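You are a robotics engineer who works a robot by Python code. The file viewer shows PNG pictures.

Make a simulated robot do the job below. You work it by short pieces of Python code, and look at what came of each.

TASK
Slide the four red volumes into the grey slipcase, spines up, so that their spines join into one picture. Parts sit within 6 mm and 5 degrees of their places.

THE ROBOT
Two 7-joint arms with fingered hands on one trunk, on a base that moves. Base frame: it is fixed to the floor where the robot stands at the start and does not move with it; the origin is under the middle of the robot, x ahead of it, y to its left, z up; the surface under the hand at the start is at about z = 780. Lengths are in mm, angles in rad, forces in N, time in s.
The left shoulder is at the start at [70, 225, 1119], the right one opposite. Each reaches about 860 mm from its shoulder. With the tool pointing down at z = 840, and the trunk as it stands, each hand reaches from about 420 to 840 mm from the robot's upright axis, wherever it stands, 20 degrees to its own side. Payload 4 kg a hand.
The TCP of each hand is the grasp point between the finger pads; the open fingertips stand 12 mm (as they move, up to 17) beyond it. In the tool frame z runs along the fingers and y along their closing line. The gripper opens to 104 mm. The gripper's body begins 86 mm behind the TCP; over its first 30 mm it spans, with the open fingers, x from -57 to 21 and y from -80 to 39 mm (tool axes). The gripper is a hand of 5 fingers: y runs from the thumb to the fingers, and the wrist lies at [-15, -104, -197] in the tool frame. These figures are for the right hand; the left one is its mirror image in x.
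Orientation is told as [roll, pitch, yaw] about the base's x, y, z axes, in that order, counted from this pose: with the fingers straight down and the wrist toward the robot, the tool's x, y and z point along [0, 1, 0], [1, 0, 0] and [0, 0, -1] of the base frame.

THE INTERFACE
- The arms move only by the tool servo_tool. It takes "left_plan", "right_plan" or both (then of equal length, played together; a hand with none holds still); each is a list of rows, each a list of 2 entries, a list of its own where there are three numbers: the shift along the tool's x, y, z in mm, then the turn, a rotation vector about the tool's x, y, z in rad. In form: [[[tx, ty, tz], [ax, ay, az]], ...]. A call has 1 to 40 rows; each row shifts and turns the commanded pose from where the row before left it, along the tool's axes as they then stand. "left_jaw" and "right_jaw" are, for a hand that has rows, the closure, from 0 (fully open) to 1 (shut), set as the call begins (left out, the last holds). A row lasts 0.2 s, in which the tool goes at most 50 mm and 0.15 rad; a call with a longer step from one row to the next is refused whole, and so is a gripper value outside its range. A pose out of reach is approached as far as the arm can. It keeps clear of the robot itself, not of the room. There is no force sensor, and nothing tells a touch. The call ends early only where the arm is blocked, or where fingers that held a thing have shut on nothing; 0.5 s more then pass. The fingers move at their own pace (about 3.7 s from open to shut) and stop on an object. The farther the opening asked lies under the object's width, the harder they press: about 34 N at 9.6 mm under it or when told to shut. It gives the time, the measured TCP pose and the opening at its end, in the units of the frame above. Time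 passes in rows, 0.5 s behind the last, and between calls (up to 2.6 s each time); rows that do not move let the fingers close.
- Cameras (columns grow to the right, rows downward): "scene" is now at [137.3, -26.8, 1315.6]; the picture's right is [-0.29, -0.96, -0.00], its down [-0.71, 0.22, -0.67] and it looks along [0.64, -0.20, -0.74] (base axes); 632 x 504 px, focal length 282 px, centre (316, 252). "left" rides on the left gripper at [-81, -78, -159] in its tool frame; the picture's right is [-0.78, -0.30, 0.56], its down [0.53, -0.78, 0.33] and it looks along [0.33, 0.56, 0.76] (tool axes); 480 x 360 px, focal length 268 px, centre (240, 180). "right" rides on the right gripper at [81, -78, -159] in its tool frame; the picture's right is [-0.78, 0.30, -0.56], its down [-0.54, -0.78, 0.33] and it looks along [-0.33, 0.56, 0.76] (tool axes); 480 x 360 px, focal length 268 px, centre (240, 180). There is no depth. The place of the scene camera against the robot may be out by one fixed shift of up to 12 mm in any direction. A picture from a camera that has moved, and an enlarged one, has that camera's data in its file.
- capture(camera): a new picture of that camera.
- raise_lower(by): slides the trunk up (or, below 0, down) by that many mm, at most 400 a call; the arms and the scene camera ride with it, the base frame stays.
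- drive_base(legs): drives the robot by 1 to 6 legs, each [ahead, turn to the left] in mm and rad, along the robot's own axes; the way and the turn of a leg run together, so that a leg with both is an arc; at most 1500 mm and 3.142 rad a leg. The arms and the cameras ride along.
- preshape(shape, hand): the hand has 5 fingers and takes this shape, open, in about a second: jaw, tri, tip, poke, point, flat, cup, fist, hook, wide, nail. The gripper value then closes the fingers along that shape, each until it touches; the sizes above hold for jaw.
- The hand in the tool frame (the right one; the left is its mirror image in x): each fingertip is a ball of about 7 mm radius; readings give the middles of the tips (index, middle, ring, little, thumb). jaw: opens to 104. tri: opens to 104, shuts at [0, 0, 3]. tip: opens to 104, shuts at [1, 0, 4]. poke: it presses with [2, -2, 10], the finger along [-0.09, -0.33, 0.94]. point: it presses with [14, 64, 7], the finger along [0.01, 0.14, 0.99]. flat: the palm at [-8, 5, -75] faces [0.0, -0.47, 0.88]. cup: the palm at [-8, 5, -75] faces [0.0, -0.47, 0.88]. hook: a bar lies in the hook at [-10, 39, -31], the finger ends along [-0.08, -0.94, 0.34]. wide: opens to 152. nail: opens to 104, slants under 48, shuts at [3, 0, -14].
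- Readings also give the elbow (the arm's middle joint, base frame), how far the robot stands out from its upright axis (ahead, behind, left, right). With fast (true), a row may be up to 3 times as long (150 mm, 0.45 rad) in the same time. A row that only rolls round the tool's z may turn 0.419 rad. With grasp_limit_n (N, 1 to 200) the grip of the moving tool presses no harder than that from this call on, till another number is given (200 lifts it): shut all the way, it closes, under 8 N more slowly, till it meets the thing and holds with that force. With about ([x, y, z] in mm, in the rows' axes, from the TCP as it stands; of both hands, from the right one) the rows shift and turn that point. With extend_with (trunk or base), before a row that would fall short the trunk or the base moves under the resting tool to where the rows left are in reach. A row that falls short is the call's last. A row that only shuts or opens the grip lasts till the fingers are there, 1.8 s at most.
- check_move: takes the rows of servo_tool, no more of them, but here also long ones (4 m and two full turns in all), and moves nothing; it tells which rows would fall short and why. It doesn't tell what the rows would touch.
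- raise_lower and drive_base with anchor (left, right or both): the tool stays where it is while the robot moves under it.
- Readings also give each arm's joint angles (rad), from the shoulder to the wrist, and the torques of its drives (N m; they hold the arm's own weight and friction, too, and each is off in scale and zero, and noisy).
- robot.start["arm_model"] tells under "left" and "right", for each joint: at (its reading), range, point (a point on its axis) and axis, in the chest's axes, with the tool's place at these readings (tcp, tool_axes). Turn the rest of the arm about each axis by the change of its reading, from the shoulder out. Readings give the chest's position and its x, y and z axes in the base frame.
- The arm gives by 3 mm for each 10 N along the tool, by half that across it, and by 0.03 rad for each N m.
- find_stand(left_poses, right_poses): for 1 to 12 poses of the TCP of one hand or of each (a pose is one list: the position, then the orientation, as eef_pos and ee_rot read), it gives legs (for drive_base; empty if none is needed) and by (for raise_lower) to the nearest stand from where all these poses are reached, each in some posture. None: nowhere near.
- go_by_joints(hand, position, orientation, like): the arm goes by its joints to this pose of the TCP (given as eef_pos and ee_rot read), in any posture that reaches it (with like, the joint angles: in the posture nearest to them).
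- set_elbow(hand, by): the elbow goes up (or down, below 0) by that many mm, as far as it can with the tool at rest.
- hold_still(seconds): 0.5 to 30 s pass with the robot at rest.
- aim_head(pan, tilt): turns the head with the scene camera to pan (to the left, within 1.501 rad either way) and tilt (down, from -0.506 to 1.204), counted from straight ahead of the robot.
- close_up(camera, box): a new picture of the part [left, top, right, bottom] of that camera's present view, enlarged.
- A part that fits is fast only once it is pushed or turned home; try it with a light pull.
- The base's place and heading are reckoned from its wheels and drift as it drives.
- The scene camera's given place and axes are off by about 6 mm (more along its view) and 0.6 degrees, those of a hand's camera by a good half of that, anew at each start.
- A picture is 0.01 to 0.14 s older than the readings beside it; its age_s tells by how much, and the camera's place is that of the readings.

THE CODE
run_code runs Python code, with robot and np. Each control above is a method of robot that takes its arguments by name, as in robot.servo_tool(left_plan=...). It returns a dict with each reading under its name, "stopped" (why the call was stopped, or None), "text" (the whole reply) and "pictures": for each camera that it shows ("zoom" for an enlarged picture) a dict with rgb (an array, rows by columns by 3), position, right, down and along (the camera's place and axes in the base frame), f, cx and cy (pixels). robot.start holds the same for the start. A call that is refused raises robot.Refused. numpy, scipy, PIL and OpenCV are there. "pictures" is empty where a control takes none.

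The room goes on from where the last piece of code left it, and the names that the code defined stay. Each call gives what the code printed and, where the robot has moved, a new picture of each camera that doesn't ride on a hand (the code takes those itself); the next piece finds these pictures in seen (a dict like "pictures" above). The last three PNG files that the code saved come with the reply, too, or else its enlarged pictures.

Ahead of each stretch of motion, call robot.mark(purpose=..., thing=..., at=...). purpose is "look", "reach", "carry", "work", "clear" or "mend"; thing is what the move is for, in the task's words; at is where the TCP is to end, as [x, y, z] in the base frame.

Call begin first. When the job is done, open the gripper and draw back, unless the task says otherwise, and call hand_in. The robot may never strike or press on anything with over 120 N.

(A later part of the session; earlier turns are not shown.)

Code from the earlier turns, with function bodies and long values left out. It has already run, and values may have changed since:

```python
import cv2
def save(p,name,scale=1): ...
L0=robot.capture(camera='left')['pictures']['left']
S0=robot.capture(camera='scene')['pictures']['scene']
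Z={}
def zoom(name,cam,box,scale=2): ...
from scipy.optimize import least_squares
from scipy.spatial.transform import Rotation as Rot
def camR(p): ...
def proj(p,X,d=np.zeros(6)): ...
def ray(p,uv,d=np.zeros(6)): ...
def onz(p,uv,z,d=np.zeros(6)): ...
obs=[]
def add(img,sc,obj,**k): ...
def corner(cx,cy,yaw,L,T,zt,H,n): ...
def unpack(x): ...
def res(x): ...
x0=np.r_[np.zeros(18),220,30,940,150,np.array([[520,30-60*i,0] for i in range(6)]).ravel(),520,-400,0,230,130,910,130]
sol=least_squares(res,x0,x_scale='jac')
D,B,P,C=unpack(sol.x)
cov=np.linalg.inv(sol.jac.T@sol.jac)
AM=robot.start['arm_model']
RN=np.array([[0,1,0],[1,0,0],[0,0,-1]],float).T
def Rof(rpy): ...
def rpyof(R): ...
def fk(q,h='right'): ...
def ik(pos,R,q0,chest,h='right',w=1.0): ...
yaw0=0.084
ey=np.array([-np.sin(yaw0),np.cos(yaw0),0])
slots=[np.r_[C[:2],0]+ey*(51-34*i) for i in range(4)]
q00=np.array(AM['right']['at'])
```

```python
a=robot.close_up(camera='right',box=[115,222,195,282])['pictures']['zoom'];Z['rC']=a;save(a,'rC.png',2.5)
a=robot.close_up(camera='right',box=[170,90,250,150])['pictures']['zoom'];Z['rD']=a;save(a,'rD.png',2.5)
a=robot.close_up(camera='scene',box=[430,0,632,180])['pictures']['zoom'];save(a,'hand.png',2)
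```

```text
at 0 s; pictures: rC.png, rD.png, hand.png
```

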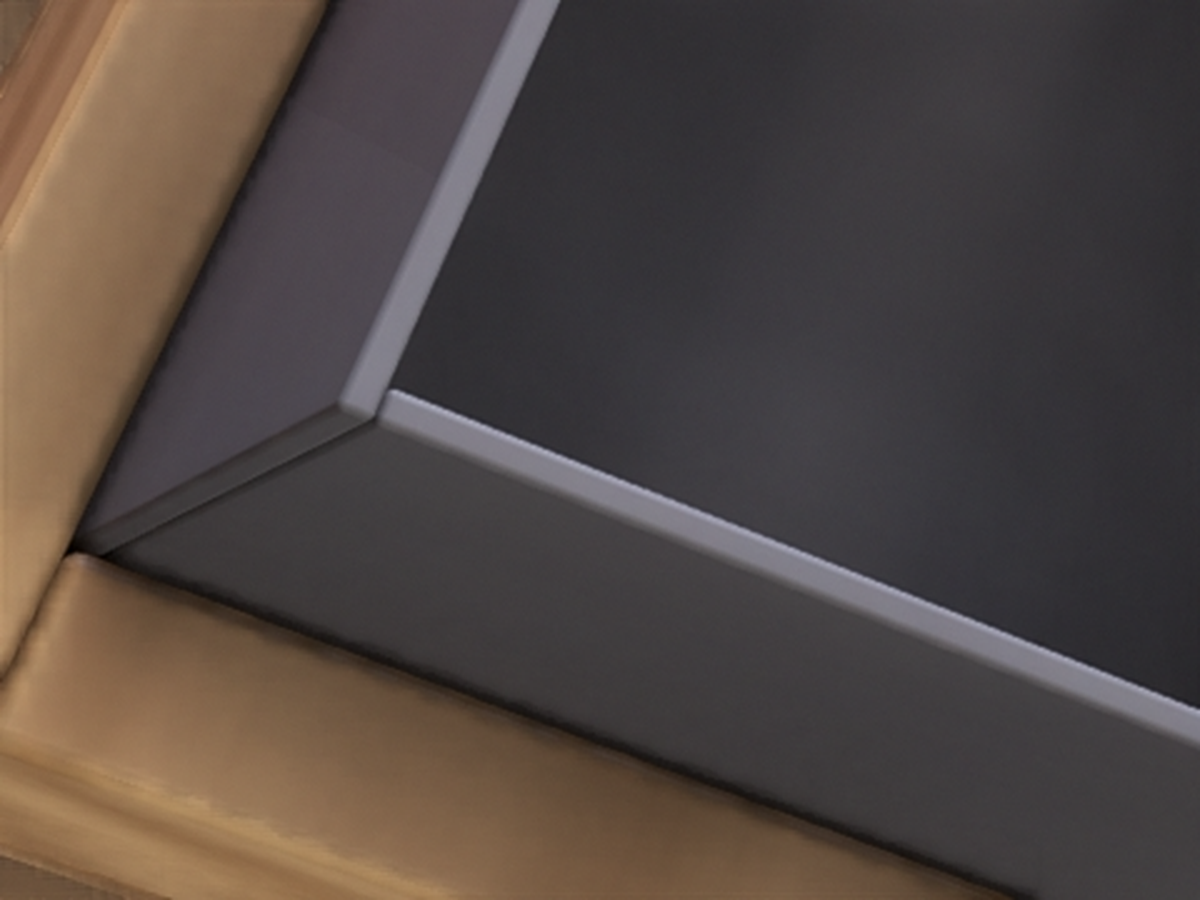

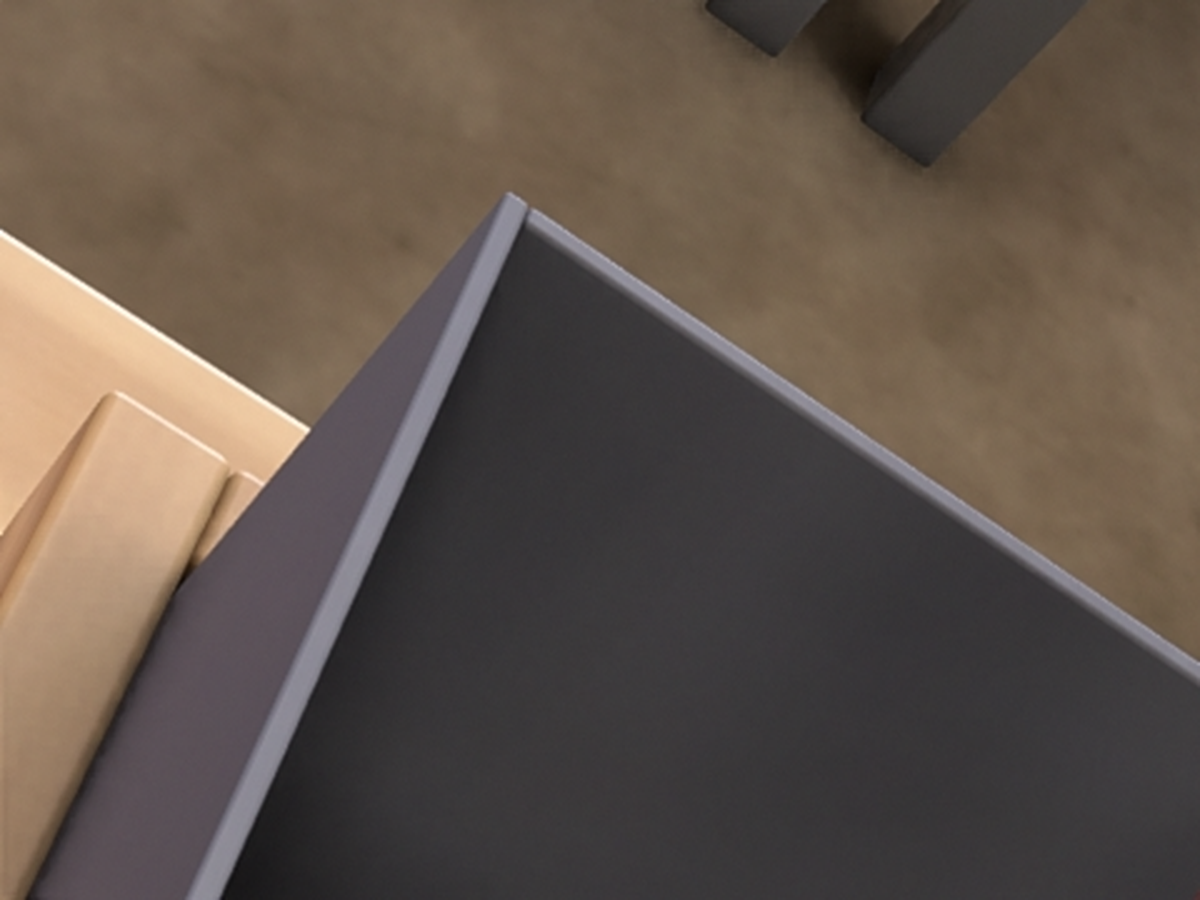

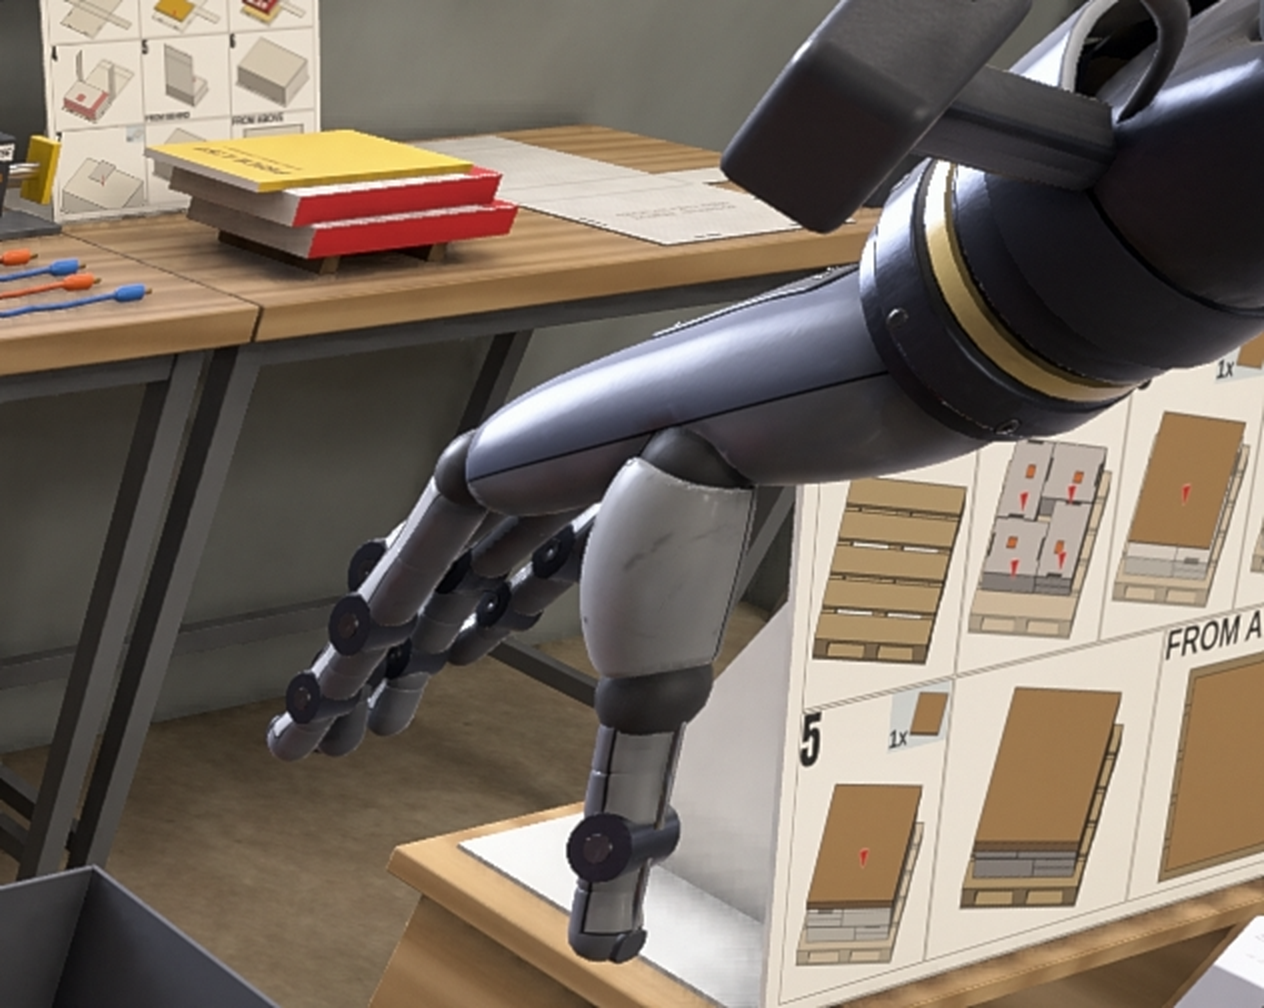

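```python
for bx,up in ((0,150),(0,250),(80,200)):
  print('bx',bx,'up',up)
  for name,xy in [('Y',P[2][:2]),('EA',P[5][:2]),('AR',P[0][:2]),('S',P[3][:2])]+[('s%d'%(i+1),slots[i][:2]) for i in range(4)]:
    for sg in (1,-1):
        o=''
        for z in (955,1140):
            ch=np.array([bx,0,1118+up])
            q0=np.array([1.3,0.6,-1.1,1.2,1.6,-1.4,-1.2]) if sg>0 else np.array([1.4,0.5,-1.6,1.4,1,-1.8,2.4])
            q,e,m=ik(np.r_[xy,z],Rof([0,0,yaw0+sg*np.pi/2]),q0,ch)
            o+=' | %s e%.0f m%.2f'%(np.round(q,1),e,m)
        print(name,sg,o)
for uv in [(332,402),(375,418),(392,390)]: print(onz(Z['rC'],np.array(uv)/2.5,C[5],D['r']))
```

```text
bx 0 up 150
Y 1  | [ 1.1  0.5 -1.2  1.4  1.7 -1.2 -1. ] e0 m0.78 | [ 1.5  0.5 -1.2  1.4  1.9 -1.4 -0.8] e0 m0.61
Y -1  | [ 1.6  0.  -2.   1.3  1.4 -1.8  2.7] e0 m0.24 | [ 2.1  0.  -2.1  1.3  1.8 -1.8  2.6] e0 m0.19
EA 1  | [ 1.1  0.8 -1.1  1.2  1.9 -1.4 -1.4] e0 m0.62 | [ 1.5  0.8 -1.3  1.3  2.1 -1.6 -1.2] e0 m0.43
EA -1  | [ 1.6  0.5 -1.9  1.5  1.2 -1.7  2.5] e0 m0.28 | [ 2.1  0.5 -2.1  1.6  1.6 -1.8  2.4] e0 m0.21
AR 1  | [ 1.2  0.2 -1.3  1.3  1.6 -1.2 -0.8] e0 m0.64 | [ 1.5  0.3 -1.3  1.3  1.8 -1.3 -0.6] e0 m0.66
AR -1  | [ 1.5 -0.3 -1.9  0.8  1.3 -1.9  2.6] e0 m0.09 | [ 1.9 -0.3 -2.   0.9  1.8 -2.   2.5] e0 m0.04
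S 1  | [ 1.1  0.6 -1.2  1.4  1.7 -1.3 -1.1] e0 m0.73 | [ 1.5  0.7 -1.2  1.4  2.  -1.4 -0.9] e0 m0.56
S -1  | [ 1.6  0.2 -2.   1.4  1.4 -1.7  2.7] e0 m0.27 | [ 2.1  0.2 -2.1  1.4  1.8 -1.8  2.5] e0 m0.22
s1 1  | [ 1.2  0.8 -1.1  0.8  1.9 -1.6 -1.7] e0 m0.42 | [ 1.6  0.9 -1.4  0.9  2.1 -1.8 -1.5] e0 m0.22
s1 -1  | [ 1.5  0.8 -1.8  1.5  1.  -1.7  2.2] e0 m0.33 | [ 2.   0.8 -2.   1.5  1.3 -1.8  2.1] e0 m0.20
s2 1  | [ 1.2  0.8 -1.1  0.6  1.9 -1.7 -1.9] e0 m0.35 | [ 1.6  0.8 -1.4  0.7  2.1 -1.9 -1.7] e0 m0.15
s2 -1  | [ 1.4  0.9 -1.7  1.4  0.9 -1.6  2.1] e0 m0.36 | [ 2.   0.9 -2.   1.5  1.2 -1.8  2. ] e0 m0.20
s3 1  | [ 1.3  0.6 -0.9  0.1  1.6 -1.8 -2.1] e1 m0.11 | [ 1.7  0.7 -1.4  0.4  2.  -2.  -1.8] e0 m0.05
s3 -1  | [ 1.4  0.9 -1.6  1.4  0.9 -1.6  2. ] e0 m0.40 | [ 1.9  0.9 -1.9  1.4  1.2 -1.8  1.9] e0 m0.22
s4 1  | [ 1.3  0.6 -0.8  0.1  1.5 -1.8 -2.2] e17 m0.09 | [ 1.7  0.7 -1.4  0.1  1.9 -2.  -2. ] e12 m0.00
s4 -1  | [ 1.4  0.9 -1.6  1.3  0.9 -1.6  1.9] e0 m0.44 | [ 1.9  1.  -1.8  1.4  1.1 -1.8  1.8] e0 m0.24
bx 0 up 250
Y 1  | [ 0.9  0.4 -1.1  1.2  1.6 -1.2 -1.1] e0 m0.83 | [ 1.3  0.5 -1.2  1.4  1.8 -1.3 -0.9] e0 m0.71
Y -1  | [ 1.3  0.  -1.8  1.1  1.1 -1.8  2.6] e0 m0.23 | [ 1.8  0.  -2.1  1.3  1.7 -1.8  2.7] e0 m0.24
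EA 1  | [ 0.9  0.7 -1.   1.   1.7 -1.3 -1.5] e0 m0.68 | [ 1.3  0.8 -1.2  1.3  1.9 -1.5 -1.2] e0 m0.54
EA -1  | [ 1.2  0.5 -1.7  1.3  0.9 -1.7  2.5] e0 m0.31 | [ 1.8  0.5 -2.   1.6  1.4 -1.7  2.5] e0 m0.26
AR 1  | [ 1.   0.2 -1.2  1.1  1.5 -1.1 -1. ] e0 m0.57 | [ 1.3  0.3 -1.3  1.3  1.7 -1.2 -0.7] e0 m0.67
AR -1  | [ 1.1 -0.4 -1.6  0.5  0.8 -1.8  2.5] e1 m0.00 | [ 1.7 -0.3 -1.9  0.9  1.6 -1.9  2.6] e0 m0.10
S 1  | [ 0.9  0.5 -1.1  1.2  1.6 -1.2 -1.3] e0 m0.81 | [ 1.3  0.7 -1.2  1.4  1.8 -1.3 -1. ] e0 m0.66
S -1  | [ 1.3  0.2 -1.8  1.2  1.1 -1.7  2.6] e0 m0.26 | [ 1.9  0.2 -2.1  1.5  1.6 -1.7  2.6] e0 m0.27
s1 1  | [ 1.   0.6 -1.   0.5  1.7 -1.5 -2. ] e0 m0.44 | [ 1.4  0.9 -1.2  0.9  2.  -1.7 -1.6] e0 m0.35
s1 -1  | [ 1.1  0.7 -1.5  1.3  0.8 -1.6  2.2] e0 m0.42 | [ 1.7  0.8 -1.9  1.5  1.1 -1.7  2.2] e0 m0.27
s2 1  | [ 1.1  0.5 -0.7  0.1  1.5 -1.6 -2.2] e6 m0.09 | [ 1.4  0.8 -1.3  0.7  2.  -1.7 -1.7] e0 m0.28
s2 -1  | [ 1.1  0.8 -1.5  1.3  0.8 -1.5  2.1] e0 m0.47 | [ 1.7  0.9 -1.8  1.5  1.1 -1.7  2.1] e0 m0.29
s3 1  | [ 1.1  0.6 -0.8  0.1  1.5 -1.6 -2.2] e21 m0.09 | [ 1.4  0.8 -1.2  0.5  1.9 -1.8 -1.9] e0 m0.19
s3 -1  | [ 1.1  0.8 -1.5  1.2  0.7 -1.5  2. ] e0 m0.52 | [ 1.6  0.9 -1.8  1.4  1.  -1.7  2. ] e0 m0.31
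s4 1  | [ 1.1  0.6 -0.8  0.1  1.5 -1.6 -2.3] e37 m0.09 | [ 1.5  0.6 -1.   0.1  1.6 -1.9 -2.1] e10 m0.09
s4 -1  | [ 1.1  0.8 -1.4  1.1  0.7 -1.4  2. ] e0 m0.57 | [ 1.6  1.  -1.7  1.4  1.  -1.7  1.9] e0 m0.34
bx 80 up 200
Y 1  | [ 0.9  0.6 -1.2  1.7  1.5 -1.1 -0.8] e0 m0.84 | [ 1.3  0.7 -1.2  1.8  1.8 -1.3 -0.6] e0 m0.71
Y -1  | [ 1.5  0.1 -2.   1.5  1.4 -1.8  3. ] e0 m0.03 | [ 2.1  0.1 -2.1  1.7  1.9 -1.7  2.8] e0 m0.16
EA 1  | [ 0.9  1.  -1.   1.5  1.8 -1.2 -1.3] e0 m0.76 | [ 1.3  1.1 -1.2  1.7  2.  -1.4 -1.1] e0 m0.57
EA -1  | [ 1.4  0.6 -1.9  1.8  1.1 -1.8  2.7] e0 m0.23 | [ 2.1  0.6 -2.1  1.9  1.6 -1.8  2.6] e0 m0.24
AR 1  | [ 1.   0.3 -1.3  1.6  1.4 -1.1 -0.6] e0 m0.74 | [ 1.4  0.4 -1.3  1.7  1.7 -1.2 -0.4] e0 m0.78
AR -1  | [ 1.4 -0.3 -1.9  1.2  1.4 -1.9  2.9] e0 m0.07 | [ 2.  -0.3 -2.   1.3  2.  -1.8  2.9] e0 m0.14
S 1  | [ 0.9  0.8 -1.1  1.7  1.6 -1.1 -1. ] e0 m0.85 | [ 1.3  0.8 -1.2  1.8  1.9 -1.3 -0.7] e0 m0.69
S -1  | [ 1.5  0.3 -2.   1.7  1.3 -1.8  2.9] e0 m0.07 | [ 2.1  0.2 -2.2  1.8  1.8 -1.7  2.8] e0 m0.20
s1 1  | [ 0.9  1.  -1.   1.2  1.9 -1.4 -1.7] e0 m0.58 | [ 1.4  1.2 -1.3  1.4  2.1 -1.6 -1.4] e0 m0.38
s1 -1  | [ 1.3  1.  -1.7  1.8  0.9 -1.7  2.4] e0 m0.30 | [ 2.   1.  -2.   1.9  1.3 -1.9  2.3] e0 m0.16
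s2 1  | [ 0.9  1.  -1.   1.1  1.9 -1.5 -1.8] e0 m0.52 | [ 1.4  1.2 -1.3  1.2  2.1 -1.7 -1.5] e0 m0.33
s2 -1  | [ 1.2  1.  -1.6  1.7  0.8 -1.7  2.3] e0 m0.34 | [ 1.9  1.1 -1.9  1.8  1.2 -1.9  2.2] e0 m0.16
s3 1  | [ 0.9  1.  -1.   0.9  2.  -1.5 -1.9] e0 m0.46 | [ 1.5  1.2 -1.3  1.1  2.1 -1.7 -1.6] e0 m0.27
s3 -1  | [ 1.2  1.1 -1.6  1.7  0.8 -1.6  2.2] e0 m0.39 | [ 1.8  1.1 -1.9  1.8  1.1 -1.8  2.1] e0 m0.17
s4 1  | [ 1.   1.  -1.1  0.7  1.9 -1.6 -2. ] e0 m0.39 | [ 1.5  1.1 -1.4  0.9  2.1 -1.8 -1.7] e0 m0.20
s4 -1  | [ 1.1  1.1 -1.5  1.6  0.8 -1.6  2.1] e0 m0.44 | [ 1.8  1.2 -1.8  1.7  1.1 -1.8  2. ] e0 m0.19
[ 452.538 -375.315  942.373]
[ 452.881 -378.686  942.373]
[ 455.224 -378.798  942.373]
at 0 s; pictures: none, as the robot has not moved
```

```python
from scipy.ndimage import map_coordinates, gaussian_filter1d
def tiles(cam,box,k=4):
    W,H=(632,504) if cam=='scene' else (480,360)
    w,h=W/k,H/k
    l,t,r,b=max(box[0],0),max(box[1],0),min(box[2],W),min(box[3],H)
    nx=max(1,int(np.ceil((r-l-6)/(w-6))));ny=max(1,int(np.ceil((b-t-6)/(h-6))))
    big=np.zeros((H*k,W*k,3),np.float32);mask=np.zeros((H*k,W*k),bool)
    base=robot.capture(camera=cam)['pictures'][cam]
    big[:]=cv2.resize(base['rgb'],(W*k,H*k),interpolation=cv2.INTER_CUBIC)
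    ref=big.copy()
    for x in np.linspace(min(l,W-w),min(max(r-w,l),W-w),nx):
        for y in np.linspace(min(t,H-h),min(max(b-h,t),H-h),ny):
            x_,y_=int(round(x)),int(round(y))
            p=robot.close_up(camera=cam,box=[x_,y_,int(x_+w),int(y_+h)])['pictures']['zoom']
            ox,oy=int(round(base['cx']*k-p['cx'])),int(round(base['cy']*k-p['cy']))
            im=p['rgb'].astype(np.float32); g=ref[oy:oy+H,ox:ox+W].mean((0,1))/im.mean((0,1))
            big[oy:oy+H,ox:ox+W]=im*g;mask[oy:oy+H,ox:ox+W]=True; f=p['f']
    o=dict(base);o.update(rgb=np.clip(big,0,255).astype(np.uint8),f=f,cx=base['cx']*k,cy=base['cy']*k,mask=mask,cam=cam[0])
    return o
T0s=tiles('scene',[180,145,505,350]);T0r=tiles('right',[0,0,290,310]);T0l=tiles('left',[240,0,480,350])
print(T0s['f'],T0r['f'],T0l['f'])
def boxpts(c,R,dims):
    # c: centre of the top face ; R columns: length, thickness, up
    L,T,H=dims; o={}
    for a,sx in (('F',1),('N',-1)):
        for b,sy in (('L',1),('R',-1)):
            o[a+b]=c+R@np.array([sx*L/2,sy*T/2,0]); o['b'+a+b]=c+R@np.array([sx*L/2,sy*T/2,-H])
    return o
def Rz(a): return Rot.from_euler('z',a).as_matrix()
def hit(o,X,c,R,dims,shr=0.6):
    L,T,H=dims; lo=np.array([-L/2,-T/2,-H])+shr;hi=np.array([L/2,T/2,0])-shr
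    a=(o-c)@R; d=(X-c)@R-a
    with np.errstate(all='ignore'):
        t1=(lo-a)/d;t2=(hi-a)/d
    tn=np.minimum(t1,t2).max(-1);tf=np.maximum(t1,t2).min(-1)
    return (tn<tf)&(tn<1)&(tf>0)
def findedge(p,A,Bp,d,w=5,n=14,occl=(),thr=3.0):
    ts=np.linspace(0.08,0.92,n);X=A+ts[:,None]*(Bp-A)
    ok=((X-p['position'])@p['along']>20)
    for oc in occl: ok&=~hit(np.array(p['position']),X,*oc)
    uv=proj(p,X,d);uv2=proj(p,X+(Bp-A)*1e-3,d);out=[]
    if 'fl' not in p: p['fl']=[p['rgb'][...,i].astype(np.float32) for i in range(3)]
    Hh,Ww=p['fl'][0].shape
    for i in range(n):
        u=uv[i]
        if not ok[i] or not(w+6<u[0]<Ww-w-6 and w+6<u[1]<Hh-w-6): continue
        if 'mask' in p and not p['mask'][int(u[1]),int(u[0])]: continue
        t=uv2[i]-u;t/=np.linalg.norm(t);nn=np.array([-t[1],t[0]])
        s=np.arange(-w-3,w+3.01,0.25);al=np.arange(-4,4.1,1)
        G=u+s[:,None,None]*nn+al[None,:,None]*t-0.5
        pr=np.stack([map_coordinates(f,[G[...,1],G[...,0]],order=1).mean(1) for f in p['fl']],1)
        g=np.linalg.norm(gaussian_filter1d(pr,3,axis=0,order=1),axis=1)*4
        g2=g[12:-12];j=g2.argmax()
        if j==0 or j==len(g2)-1 or g2[j]<thr: continue
        dl=0.5*(g2[j-1]-g2[j+1])/(g2[j-1]-2*g2[j]+g2[j+1])
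        out.append(u+nn*(s[12+j]+0.25*dl))
    return np.array(out).reshape(-1,2)
def linedist(p,A,Bp,d,pts):
    R0_=camR(p); R=R0_@Rot.from_rotvec(d[3:]).as_matrix(); c=np.array(p['position'])+R0_@d[:3]
    nrm=np.cross((A-c)@R,(Bp-c)@R); nrm/=np.linalg.norm(nrm[:2])
    return (pts[:,0]-p['cx'])*nrm[0]+(pts[:,1]-p['cy'])*nrm[1]+p['f']*nrm[2]
TOP=[('FL','FR'),('FR','NR'),('NR','NL'),('NL','FL')]
VER=[(k,'b'+k) for k in ('FL','FR','NL','NR')]
BOT=[('b'+a,'b'+b) for a,b in TOP]
def world(x):
    D,B,P,C=unpack(x); w=x[47]; O={}
    for i in range(6): O[i]=(np.r_[P[i][:2],B[2]],Rz(P[i][2]),(B[0],B[1],B[3]))
    O['c']=(np.r_[C[:2],C[5]],Rz(C[2]),(C[3],C[4],85))
    O['ci']=(np.r_[C[:2],C[5]],Rz(C[2]),(C[3]-2*w,C[4]-2*w,C[6]))
    return D,O
x=np.r_[sol.x,2.8]
for it,w in enumerate((3,2)):
    D,O=world(x);E=[]
    occ=[O[k] for k in O if k!='ci']
    for p in (T0s,T0r,T0l):
        for k in O:
            pts=boxpts(*O[k])
            for a,b in (TOP if k=='ci' else TOP+VER):
                e=findedge(p,pts[a],pts[b],D[p['cam']],w=min(w,2) if k in('c','ci') else w,occl=occ)
                if len(e)>2:E.append((p,k,a,b,e))
    def res2(x):
        D,O=world(x);PT={k:boxpts(*O[k]) for k in O}
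        return np.concatenate([linedist(p,PT[k][a],PT[k][b],D[p['cam']],e)/1.5 for p,k,a,b,e in E]+[res(x[:47])*np.r_[np.ones(2*len(obs))*0.5,np.ones(18)]])
    s2=least_squares(res2,x,x_scale='jac',loss='soft_l1',max_nfev=8);x=s2.x
    D,B,P,C=unpack(x);print(len(E),np.sqrt(np.mean(s2.fun**2))*1.5);print(D);print(B);print(P);print(C,x[47])
xw0=x.copy()
def overlay(p,d,objs,name,box=None,E=None,sc=1):
    im=p['rgb'].copy()
    if box is None: box=[0,0,im.shape[1],im.shape[0]]
    box=[int(max(box[0],0)),int(max(box[1],0)),int(min(box[2],im.shape[1])),int(min(box[3],im.shape[0]))]
    im=cv2.resize(im[box[1]:box[3],box[0]:box[2]],None,fx=sc,fy=sc,interpolation=cv2.INTER_CUBIC)
    for o in objs:
        pts=boxpts(*o)
        for a,b in TOP+VER+BOT:
            X=pts[a]+np.linspace(0,1,25)[:,None]*(pts[b]-pts[a]); X=X[(X-p['position'])@p['along']>10]
            if len(X):
              for u in (proj(p,X,d)-box[:2])*sc-0.5:
                if np.abs(u).max()<1e4: cv2.circle(im,(int(round(u[0])),int(round(u[1]))),1,(0,255,0),-1)
    save(im,name)
D,O=world(x)
overlay(T0r,D['r'],list(O.values()),'o1.png',[0,0,1200,1240])
for uv in [(432,757),(1002,535)]: print(onz(S0,np.array(uv)/2,785,D['s']))
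```

```text
1129.9 1070.8 1070.8
91 0.5822961830043522
{'s': array([-0.639, -0.674, -2.009,  0.002,  0.002,  0.003]), 'l': array([-0.841, -1.383, -0.835, -0.004, -0.001,  0.001]), 'r': array([-1.51 ,  1.089,  1.02 ,  0.008,  0.002,  0.001])}
[239.014  33.553 964.288 167.785]
[[ 539.945   58.903    0.087]
 [ 545.28    -2.638    0.087]
 [ 550.64   -64.168    0.087]
 [ 555.929 -125.697    0.086]
 [ 561.216 -187.183    0.086]
 [ 566.511 -248.708    0.084]]
[ 582.451 -437.217    0.084  247.411  143.396  942.646  142.499] 2.647666114267416
97 0.4597644848804233
{'s': array([-0.868, -0.241, -1.906,  0.003,  0.002,  0.003]), 'l': array([-0.711, -1.217, -0.885, -0.004, -0.001,  0.002]), 'r': array([-1.308,  0.874,  1.024,  0.007,  0.002, -0.   ])}
[238.985  33.55  964.256 167.657]
[[ 539.792   58.876    0.087]
 [ 545.075   -2.656    0.086]
 [ 550.375  -64.158    0.086]
 [ 555.566 -125.691    0.086]
 [ 560.743 -187.21     0.086]
 [ 566.05  -248.737    0.085]]
[ 582.119 -437.24     0.083  247.431  143.601  942.46   142.878] 2.626852912352774
[358.441  95.559 785.   ]
[ 419.235 -583.371  785.   ]
at 0 s; pictures: o1.png
```

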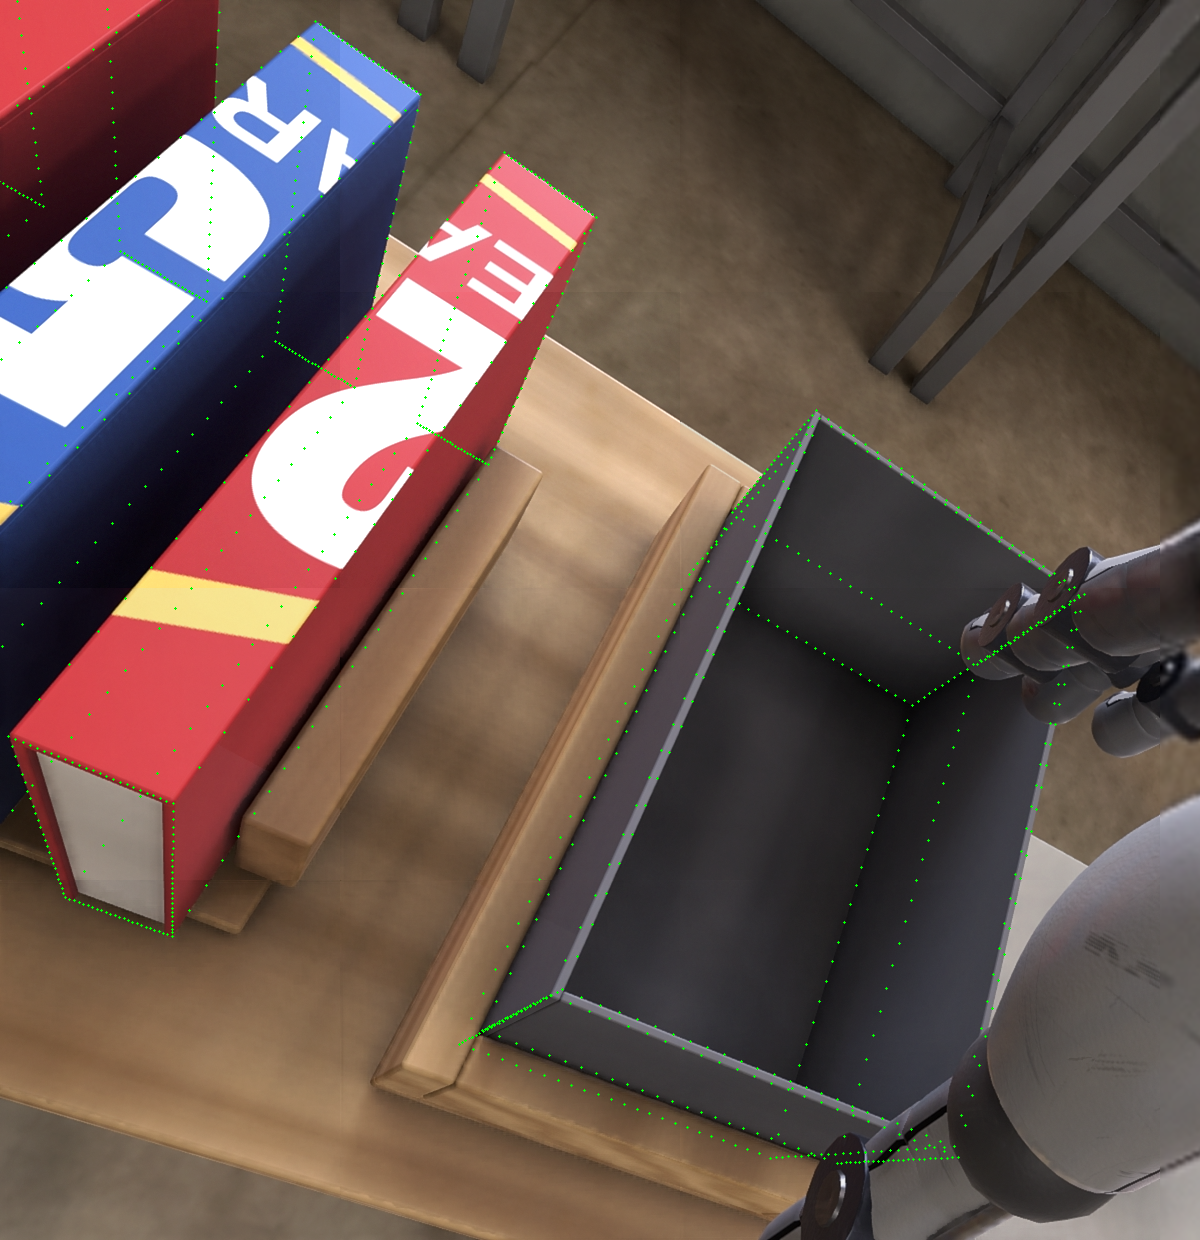

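```python
st=robot.start
def pose(s=None,h='right'):
    s=s or st
    return np.array(s[h+'_eef_pos'],float),Rof(s[h+'_ee_rot'])
def rows_from(p0,R0_,poses):
    rows=[];p,R=p0,R0_
    for p1,R1 in poses:
        rows.append([list(map(float,R.T@(p1-p))),list(map(float,Rot.from_matrix(R.T@R1).as_rotvec()))]);p,R=p1,R1
    return rows
def line(p0,R0_,p1,R1,v=35,w=0.12,ease=True,nmin=1):
    rv=Rot.from_matrix(R0_.T@R1).as_rotvec()
    n=max(nmin,int(np.ceil(max(np.linalg.norm(p1-p0)/v,np.linalg.norm(rv)/w)*(1.3 if ease else 1))))
    t=np.arange(1,n+1)/n
    s=0.5*t+0.5*(1-np.cos(np.pi*t))/2 if ease else t
    return [(p0+(p1-p0)*a,R0_@Rot.from_rotvec(rv*a).as_matrix()) for a in s]
def show(s,h='right'):
    print('stopped',s['stopped'],'t',s['time_s'])
    for k in (h+'_eef_pos',h+'_ee_rot',h+'_grip_width',h+'_fingertips',h+'_joint angles',h+'_joint torques',h+'_elbow','chest position','robot x, y, heading'): print(' ',k,s.get(k))
p,R=pose(h='left')
rows=rows_from(p,R,line(p,R,np.array([450,330,1060.]),R,v=45))
c=robot.check_move(left_plan=rows);print(c['text'])
```

```text
every row is in reach
left fingertips at the last pose, as now bent (base frame): [[506.0, 325.0, 1057.0], [507.0, 342.0, 1056.0], [508.0, 359.0, 1060.0], [505.0, 374.0, 1079.0], [389.0, 331.0, 1058.0]]
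at 0 s; pictures: scene
```

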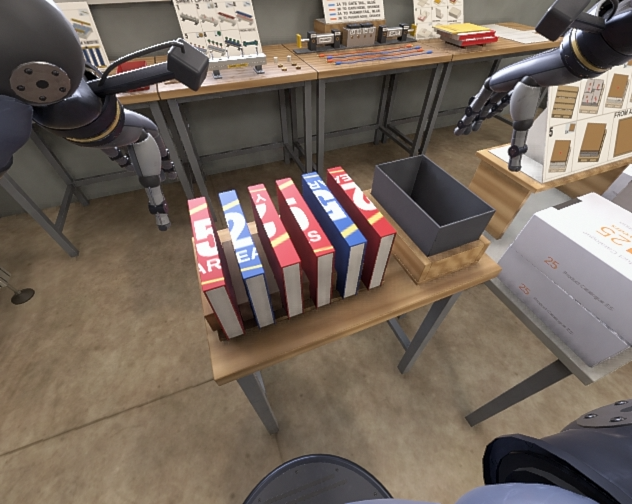

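```python
robot.mark(purpose='clear',thing='left hand, off the red volumes',at=[450,330,1060])
st=robot.servo_tool(left_plan=rows);show(st,'left')
robot.mark(purpose='reach',thing='red volume with the Y',at=[550,-64,953])
st=robot.raise_lower(by=200,anchor='right');show(st)
st=robot.drive_base(legs=[[80,0]]);show(st);print(st['text'])
```

```text
stopped None t 2.1
  left_eef_pos [446.6, 330.1, 1060.5]
  left_ee_rot [-0.002, 0.001, -0.002]
  left_grip_width 104.0
  left_fingertips [[-5.5, 57.6, 3.3], [10.3, 59.1, 3.8], [28.3, 59.5, 0.2], [43.0, 57.7, -19.3], [-0.3, -59.4, 2.4]]
  left_joint angles [1.457, 1.382, -0.93, 2.19, 1.403, -1.557, 0.766]
  left_joint torques [7.72, 1.81, 7.16, -1.43, -0.49, 0.66, -0.09]
  left_elbow [150.1, 546.0, 1121.9]
  chest position [0.1, -0.3, 1118.3]
  robot x, y, heading [-6.5, -1.6, 0.002]
stopped None t 5.6
  right_eef_pos [455.7, -406.3, 1103.9]
  right_ee_rot [0.0, 0.002, 0.002]
  right_grip_width 103.9
  right_fingertips [[5.3, 57.6, 3.4], [-10.3, 58.6, 3.7], [-27.5, 59.4, -0.7], [-42.6, 56.7, -19.3], [-0.1, -59.5, 1.9]]
  right_joint angles [0.251, 1.73, -0.405, 2.136, 1.211, -0.824, 0.707]
  right_joint torques [6.51, 14.04, 7.8, -0.88, -0.31, 0.89, 0.13]
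  right_elbow [78.1, -553.5, 1363.4]
  chest position [0.2, -0.5, 1316.6]
  robot x, y, heading [-6.5, -1.6, 0.002]
stopped None t 7.2
  right_eef_pos [535.4, -408.3, 1103.4]
  right_ee_rot [0.0, 0.002, 0.002]
  right_grip_width 103.9
  right_fingertips [[5.3, 57.6, 3.4], [-10.3, 58.6, 3.7], [-27.5, 59.4, -0.7], [-42.6, 56.7, -19.3], [-0.1, -59.5, 1.9]]
  right_joint angles [0.251, 1.73, -0.401, 2.136, 1.213, -0.826, 0.705]
  right_joint torques [5.96, 13.55, 7.6, -1.03, -0.36, 0.96, 0.15]
  right_elbow [155.8, -553.9, 1367.9]
  chest position [79.4, -0.5, 1316.0]
  robot x, y, heading [82.1, -0.9, 0.001]
time_s: 7.2
left_eef_pos: [527.9, 329.0, 1260.3]
left_ee_rot: [0.0, 0.002, -0.002]
left_grip_width: 104.0
left_shape: jaw
left_fingertips: [[-5.5, 57.6, 3.3], [10.3, 59.1, 3.8], [28.3, 59.5, 0.2], [43.0, 57.7, -19.3], [-0.3, -59.4, 2.4]]
left_joint angles: [1.464, 1.377, -0.93, 2.187, 1.407, -1.566, 0.764]
left_joint torques: [8.19, 1.33, 7.07, -1.53, -0.5, 0.66, -0.06]
left_elbow: [230.9, 546.0, 1320.0]
right_eef_pos: [535.4, -408.3, 1103.4]
right_ee_rot: [0.0, 0.002, 0.002]
right_grip_width: 103.9
right_shape: jaw
right_fingertips: [[5.3, 57.6, 3.4], [-10.3, 58.6, 3.7], [-27.5, 59.4, -0.7], [-42.6, 56.7, -19.3], [-0.1, -59.5, 1.9]]
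right_joint angles: [0.251, 1.73, -0.401, 2.136, 1.213, -0.826, 0.705]
right_joint torques: [5.96, 13.55, 7.6, -1.03, -0.36, 0.96, 0.15]
right_elbow: [155.8, -553.9, 1367.9]
trunk travel left (down, up): [-811.0, 129.0]
robot x, y, heading: [82.1, -0.9, 0.001]
stands out: [532.0, 270.0, 618.0, 623.0]
chest position: [79.4, -0.5, 1316.0]
chest axes: [[1.0, -0.0011, -0.0002], [0.0011, 1.0, 0.0], [0.0002, 0.0, 1.0]]
head pan, tilt: [-0.297, 0.833]
at 7 s; pictures: scene
```

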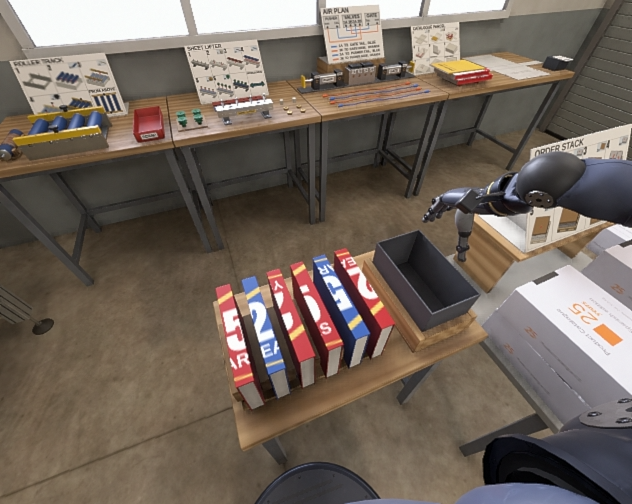

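```python
T1s=tiles('scene',[210,225,490,415],k=4);T1r=tiles('right',[0,20,300,360])
def shifted(p,sh):
    # picture taken before the drive, expressed in the present frame
    q=dict(p);R=Rz(sh[2]);c0=np.array([560,-200,0.])
    q['position']=R@(np.array(p['position'])-c0)+c0+np.r_[sh[:2],0]
    for k in('right','down','along'):q[k]=R@np.array(p[k])
    return q
def edges_for(p,O,d,w,keys=None,occ=None,n=14):
    occ=occ if occ is not None else [O[k] for k in O if k!='ci'];E=[]
    for k in (keys or O):
        pts=boxpts(*O[k])
        for a,b in (TOP if k=='ci' else TOP+VER):
            e=findedge(p,pts[a],pts[b],d,w=w,occl=occ,n=n)
            if len(e)>2:E.append((k,a,b,e))
    return E
def eres(p,O,d,E):
    R0_=camR(p); R=R0_@Rot.from_rotvec(d[3:]).as_matrix(); c=np.array(p['position'])+R0_@d[:3]
    PT={k:boxpts(*O[k]) for k in set(e[0] for e in E)}
    A=np.array([PT[k][a] for k,a,b,e in E]);Bb=np.array([PT[k][b] for k,a,b,e in E])
    N=np.cross((A-c)@R,(Bb-c)@R);N/=np.linalg.norm(N[:,:2],axis=1)[:,None]
    N=np.repeat(N,[len(e[3]) for e in E],0);pts=np.concatenate([e[3] for e in E])
    return (pts[:,0]-p['cx'])*N[:,0]+(pts[:,1]-p['cy'])*N[:,1]+p['f']*N[:,2]
def locate(p,O,d0,ws=(10,6,3,2),keys=None,occ=None,sig=(2,0.004)):
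    d=d0.copy()
    for w in ws:
        E=edges_for(p,O,d,w,keys,occ)
        s=least_squares(lambda d:np.r_[eres(p,O,d,E)/max(1,w/3),(d-d0)[:3]/sig[0],(d-d0)[3:]/sig[1]],d,x_scale=[1,1,1,.003,.003,.003],loss='soft_l1');d=s.x
    r=eres(p,O,d,E)
    return d,E,np.median(np.abs(r)),len(r)
D,O=world(xw0)
PICS=[]
for p,ep in ((T0s,0),(T0r,0),(T0l,0),(T1s,1),(T1r,1)):
    d,E,m,n=locate(p,O,D[p['cam']],ws=(10,6,3,2) if ep else (2,));print(d-D[p['cam']],m,n);PICS.append((p,ep,E,None))
    if ep: overlay(p,d,list(O.values()),'o'+p['cam']+'.png',[800,880,2000,1700] if p['cam']=='s' else [0,80,1200,1440])
def BA(xg,nf=10):
    xg=np.r_[xg,np.zeros(51+6*len(PICS)-len(xg))]
    def f(xg):
        D,O=world(xg[:48]);sh=xg[48:51];r=[]
        for i,(p,ep,E,_) in enumerate(PICS):
            n=xg[51+6*i:57+6*i]
            r+=[eres(p if ep else shifted(p,sh),O,D[p['cam']]+n,E)/1.5,n[:3]/0.8,n[3:]/0.0015]
        r+=[D['s'][:3]/5,D['s'][3:]/0.007,D['l'][:3]/2,D['l'][3:]/0.004,D['r'][:3]/2,D['r'][3:]/0.004,sh/[3,3,0.005]]
        L=xg[18]
        r+=[[(xg[21]-167.66*L/239)/0.3,(xg[46]-142.9*L/239)/1]]
        return np.concatenate(r)
    s=least_squares(f,xg,x_scale='jac',loss='soft_l1',max_nfev=nf)
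    D,B,P,C=unpack(s.x);print(D);print(B);print(P);print(C,s.x[47:51]);print(s.x[51:].reshape(-1,6))
    return s.x
xg=BA(xw0)
```

```text
[-0.056  0.142  0.059  0.     0.     0.   ] 0.2122260519178596 674
[-0.057  0.146 -0.002  0.     0.     0.   ] 0.19572463942795082 258
[ 0.011 -0.075  0.005 -0.    -0.     0.   ] 0.2080750471155568 239
[-3.23  -5.108  3.089 -0.007  0.004  0.   ] 0.3646606251637259 652
[-3.613  4.927 -0.382  0.013  0.011  0.01 ] 0.45269945208292484 165
{'s': array([-1.319, -1.597, -0.504, -0.   ,  0.003,  0.002]), 'l': array([-0.352, -1.01 , -0.774, -0.003, -0.001,  0.002]), 'r': array([-1.344,  0.756,  0.558,  0.006,  0.001, -0.001])}
[238.407  33.465 964.866 167.244]
[[ 535.956   57.801    0.09 ]
 [ 541.395   -3.525    0.089]
 [ 546.847  -64.84     0.089]
 [ 552.226 -126.192    0.088]
 [ 557.605 -187.586    0.09 ]
 [ 563.185 -248.978    0.089]]
[ 580.522 -437.624    0.088  246.809  143.741  942.393  142.545] [ 2.625 -2.529 -0.504  0.004]
[[ 0.15   0.901 -0.769  0.003 -0.     0.002]
 [ 0.388 -0.69   0.211 -0.001 -0.001 -0.001]
 [-0.056 -0.147 -0.117 -0.    -0.     0.   ]
 [-0.184 -0.981  0.737 -0.003  0.    -0.001]
 [-0.702  1.035 -0.119  0.002  0.001  0.   ]]
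at 7 s; pictures: os.png, or.png
```

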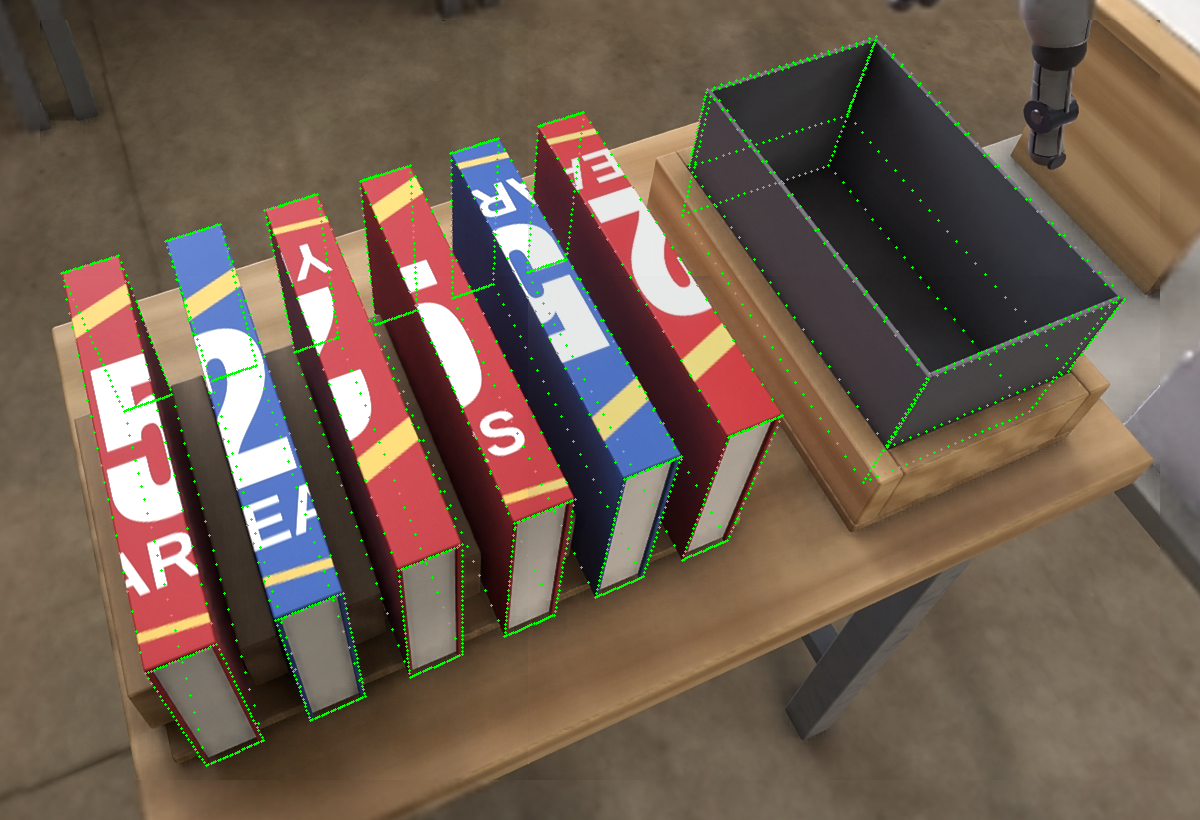

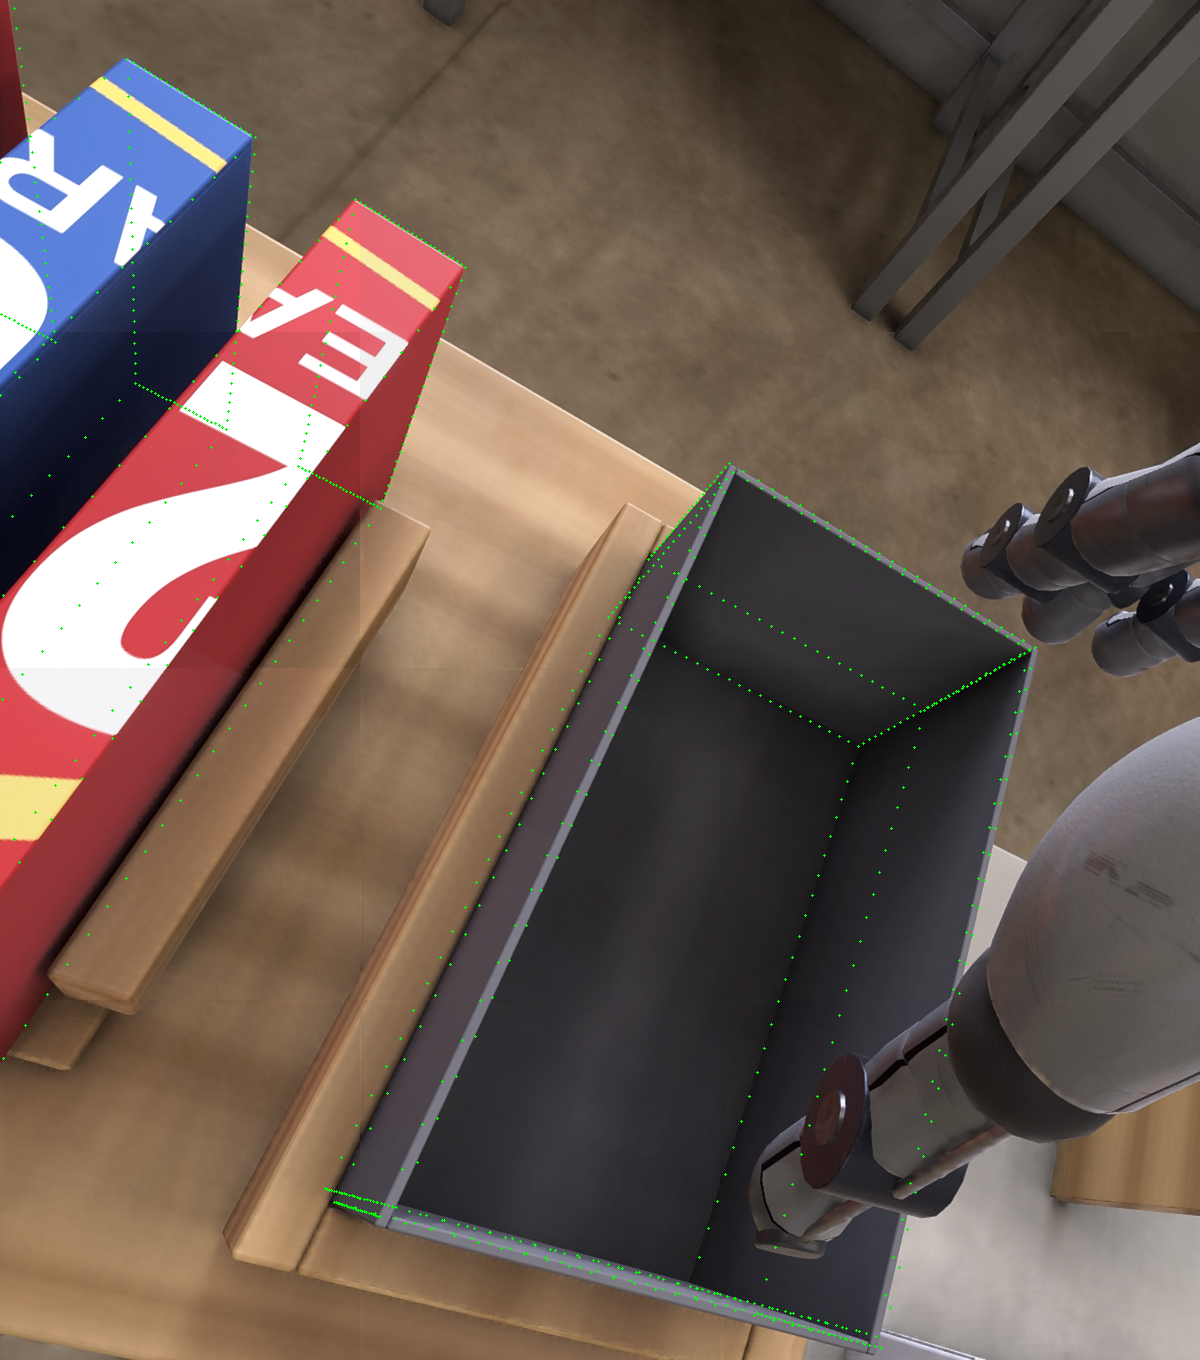

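```python
def refit(xg,idx,ws=(4,3,2)):
    D,O=world(xg[:48])
    for i in idx:
        p,ep,E,_=PICS[i]
        d,E,m,n=locate(p if ep else shifted(p,xg[48:51]),O,D[p['cam']],ws=ws);print(i,d-D[p['cam']],m,n);PICS[i]=(p,ep,E,d)
refit(xg,[3,4]);xg=BA(xg)
D,O=world(xg[:48]);_,B,P,C=unpack(xg)
overlay(T1r,PICS[4][3],list(O.values()),'or.png',[0,80,1200,1440])
yaw0=0.088
ey=np.array([-np.sin(yaw0),np.cos(yaw0),0]);ex=np.array([np.cos(yaw0),np.sin(yaw0),0]);ez=np.array([0,0,1.])
RP=Rof([0,0,yaw0+np.pi/2]);RM=Rof([0,0,yaw0-np.pi/2]);R00=Rof([0,0,yaw0])
p,R=pose()
V=lambda *a:np.array(a,float)
seq=[(V(543,-65,1005),RP),(V(543,-65,960),RP),(V(543,-65,1150),RP),(V(560,-225,1150),R00),(V(580,-386,1140),RM),(V(580,-386,960),RM),(V(580,-386,1000),RM),(V(567,-249,1000),RM),(V(567,-249,960),RM),(V(567,-249,1150),RM),(V(570,-330,1150),R00),(V(575,-420,1150),RP),(V(575,-420,980),RP),(V(532,58,1000),RP),(V(532,58,1150),RP),(V(581,-490,1150),RP),(V(581,-490,970),RP)]
print(robot.check_move(right_plan=rows_from(p,R,seq))['text'])
```

```text
3 [-0.399 -1.878  0.842 -0.004  0.001 -0.002] 0.2749353069517042 653
4 [-1.15   1.935 -0.065  0.004  0.003  0.001] 0.34956305073931304 191
{'s': array([-1.379, -1.444, -0.553, -0.   ,  0.004,  0.002]), 'l': array([-0.253, -0.951, -0.772, -0.002, -0.   ,  0.002]), 'r': array([-1.279,  0.631,  0.529,  0.005,  0.001, -0.001])}
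[238.346  33.459 964.846 167.201]
[[ 535.586   57.668    0.089]
 [ 540.992   -3.642    0.089]
 [ 546.419  -64.943    0.088]
 [ 551.767 -126.293    0.088]
 [ 557.108 -187.677    0.09 ]
 [ 562.649 -249.07     0.088]]
[ 579.955 -437.762    0.088  246.702  143.782  942.337  142.509] [ 2.577 -2.866 -0.519  0.004]
[[ 0.145  0.817 -0.683  0.003 -0.     0.002]
 [ 0.377 -0.655  0.153 -0.001 -0.001 -0.   ]
 [-0.04  -0.14  -0.116 -0.    -0.     0.   ]
 [-0.182 -0.932  0.651 -0.003  0.    -0.001]
 [-0.669  0.919 -0.069  0.001  0.001  0.   ]]
every row is in reach
right fingertips at the last pose, as now bent (base frame): [[570.0, -432.0, 968.0], [586.0, -429.0, 967.0], [603.0, -428.0, 971.0], [618.0, -429.0, 990.0], [586.0, -548.0, 969.0]]
at 7 s; pictures: scene, or.png
```

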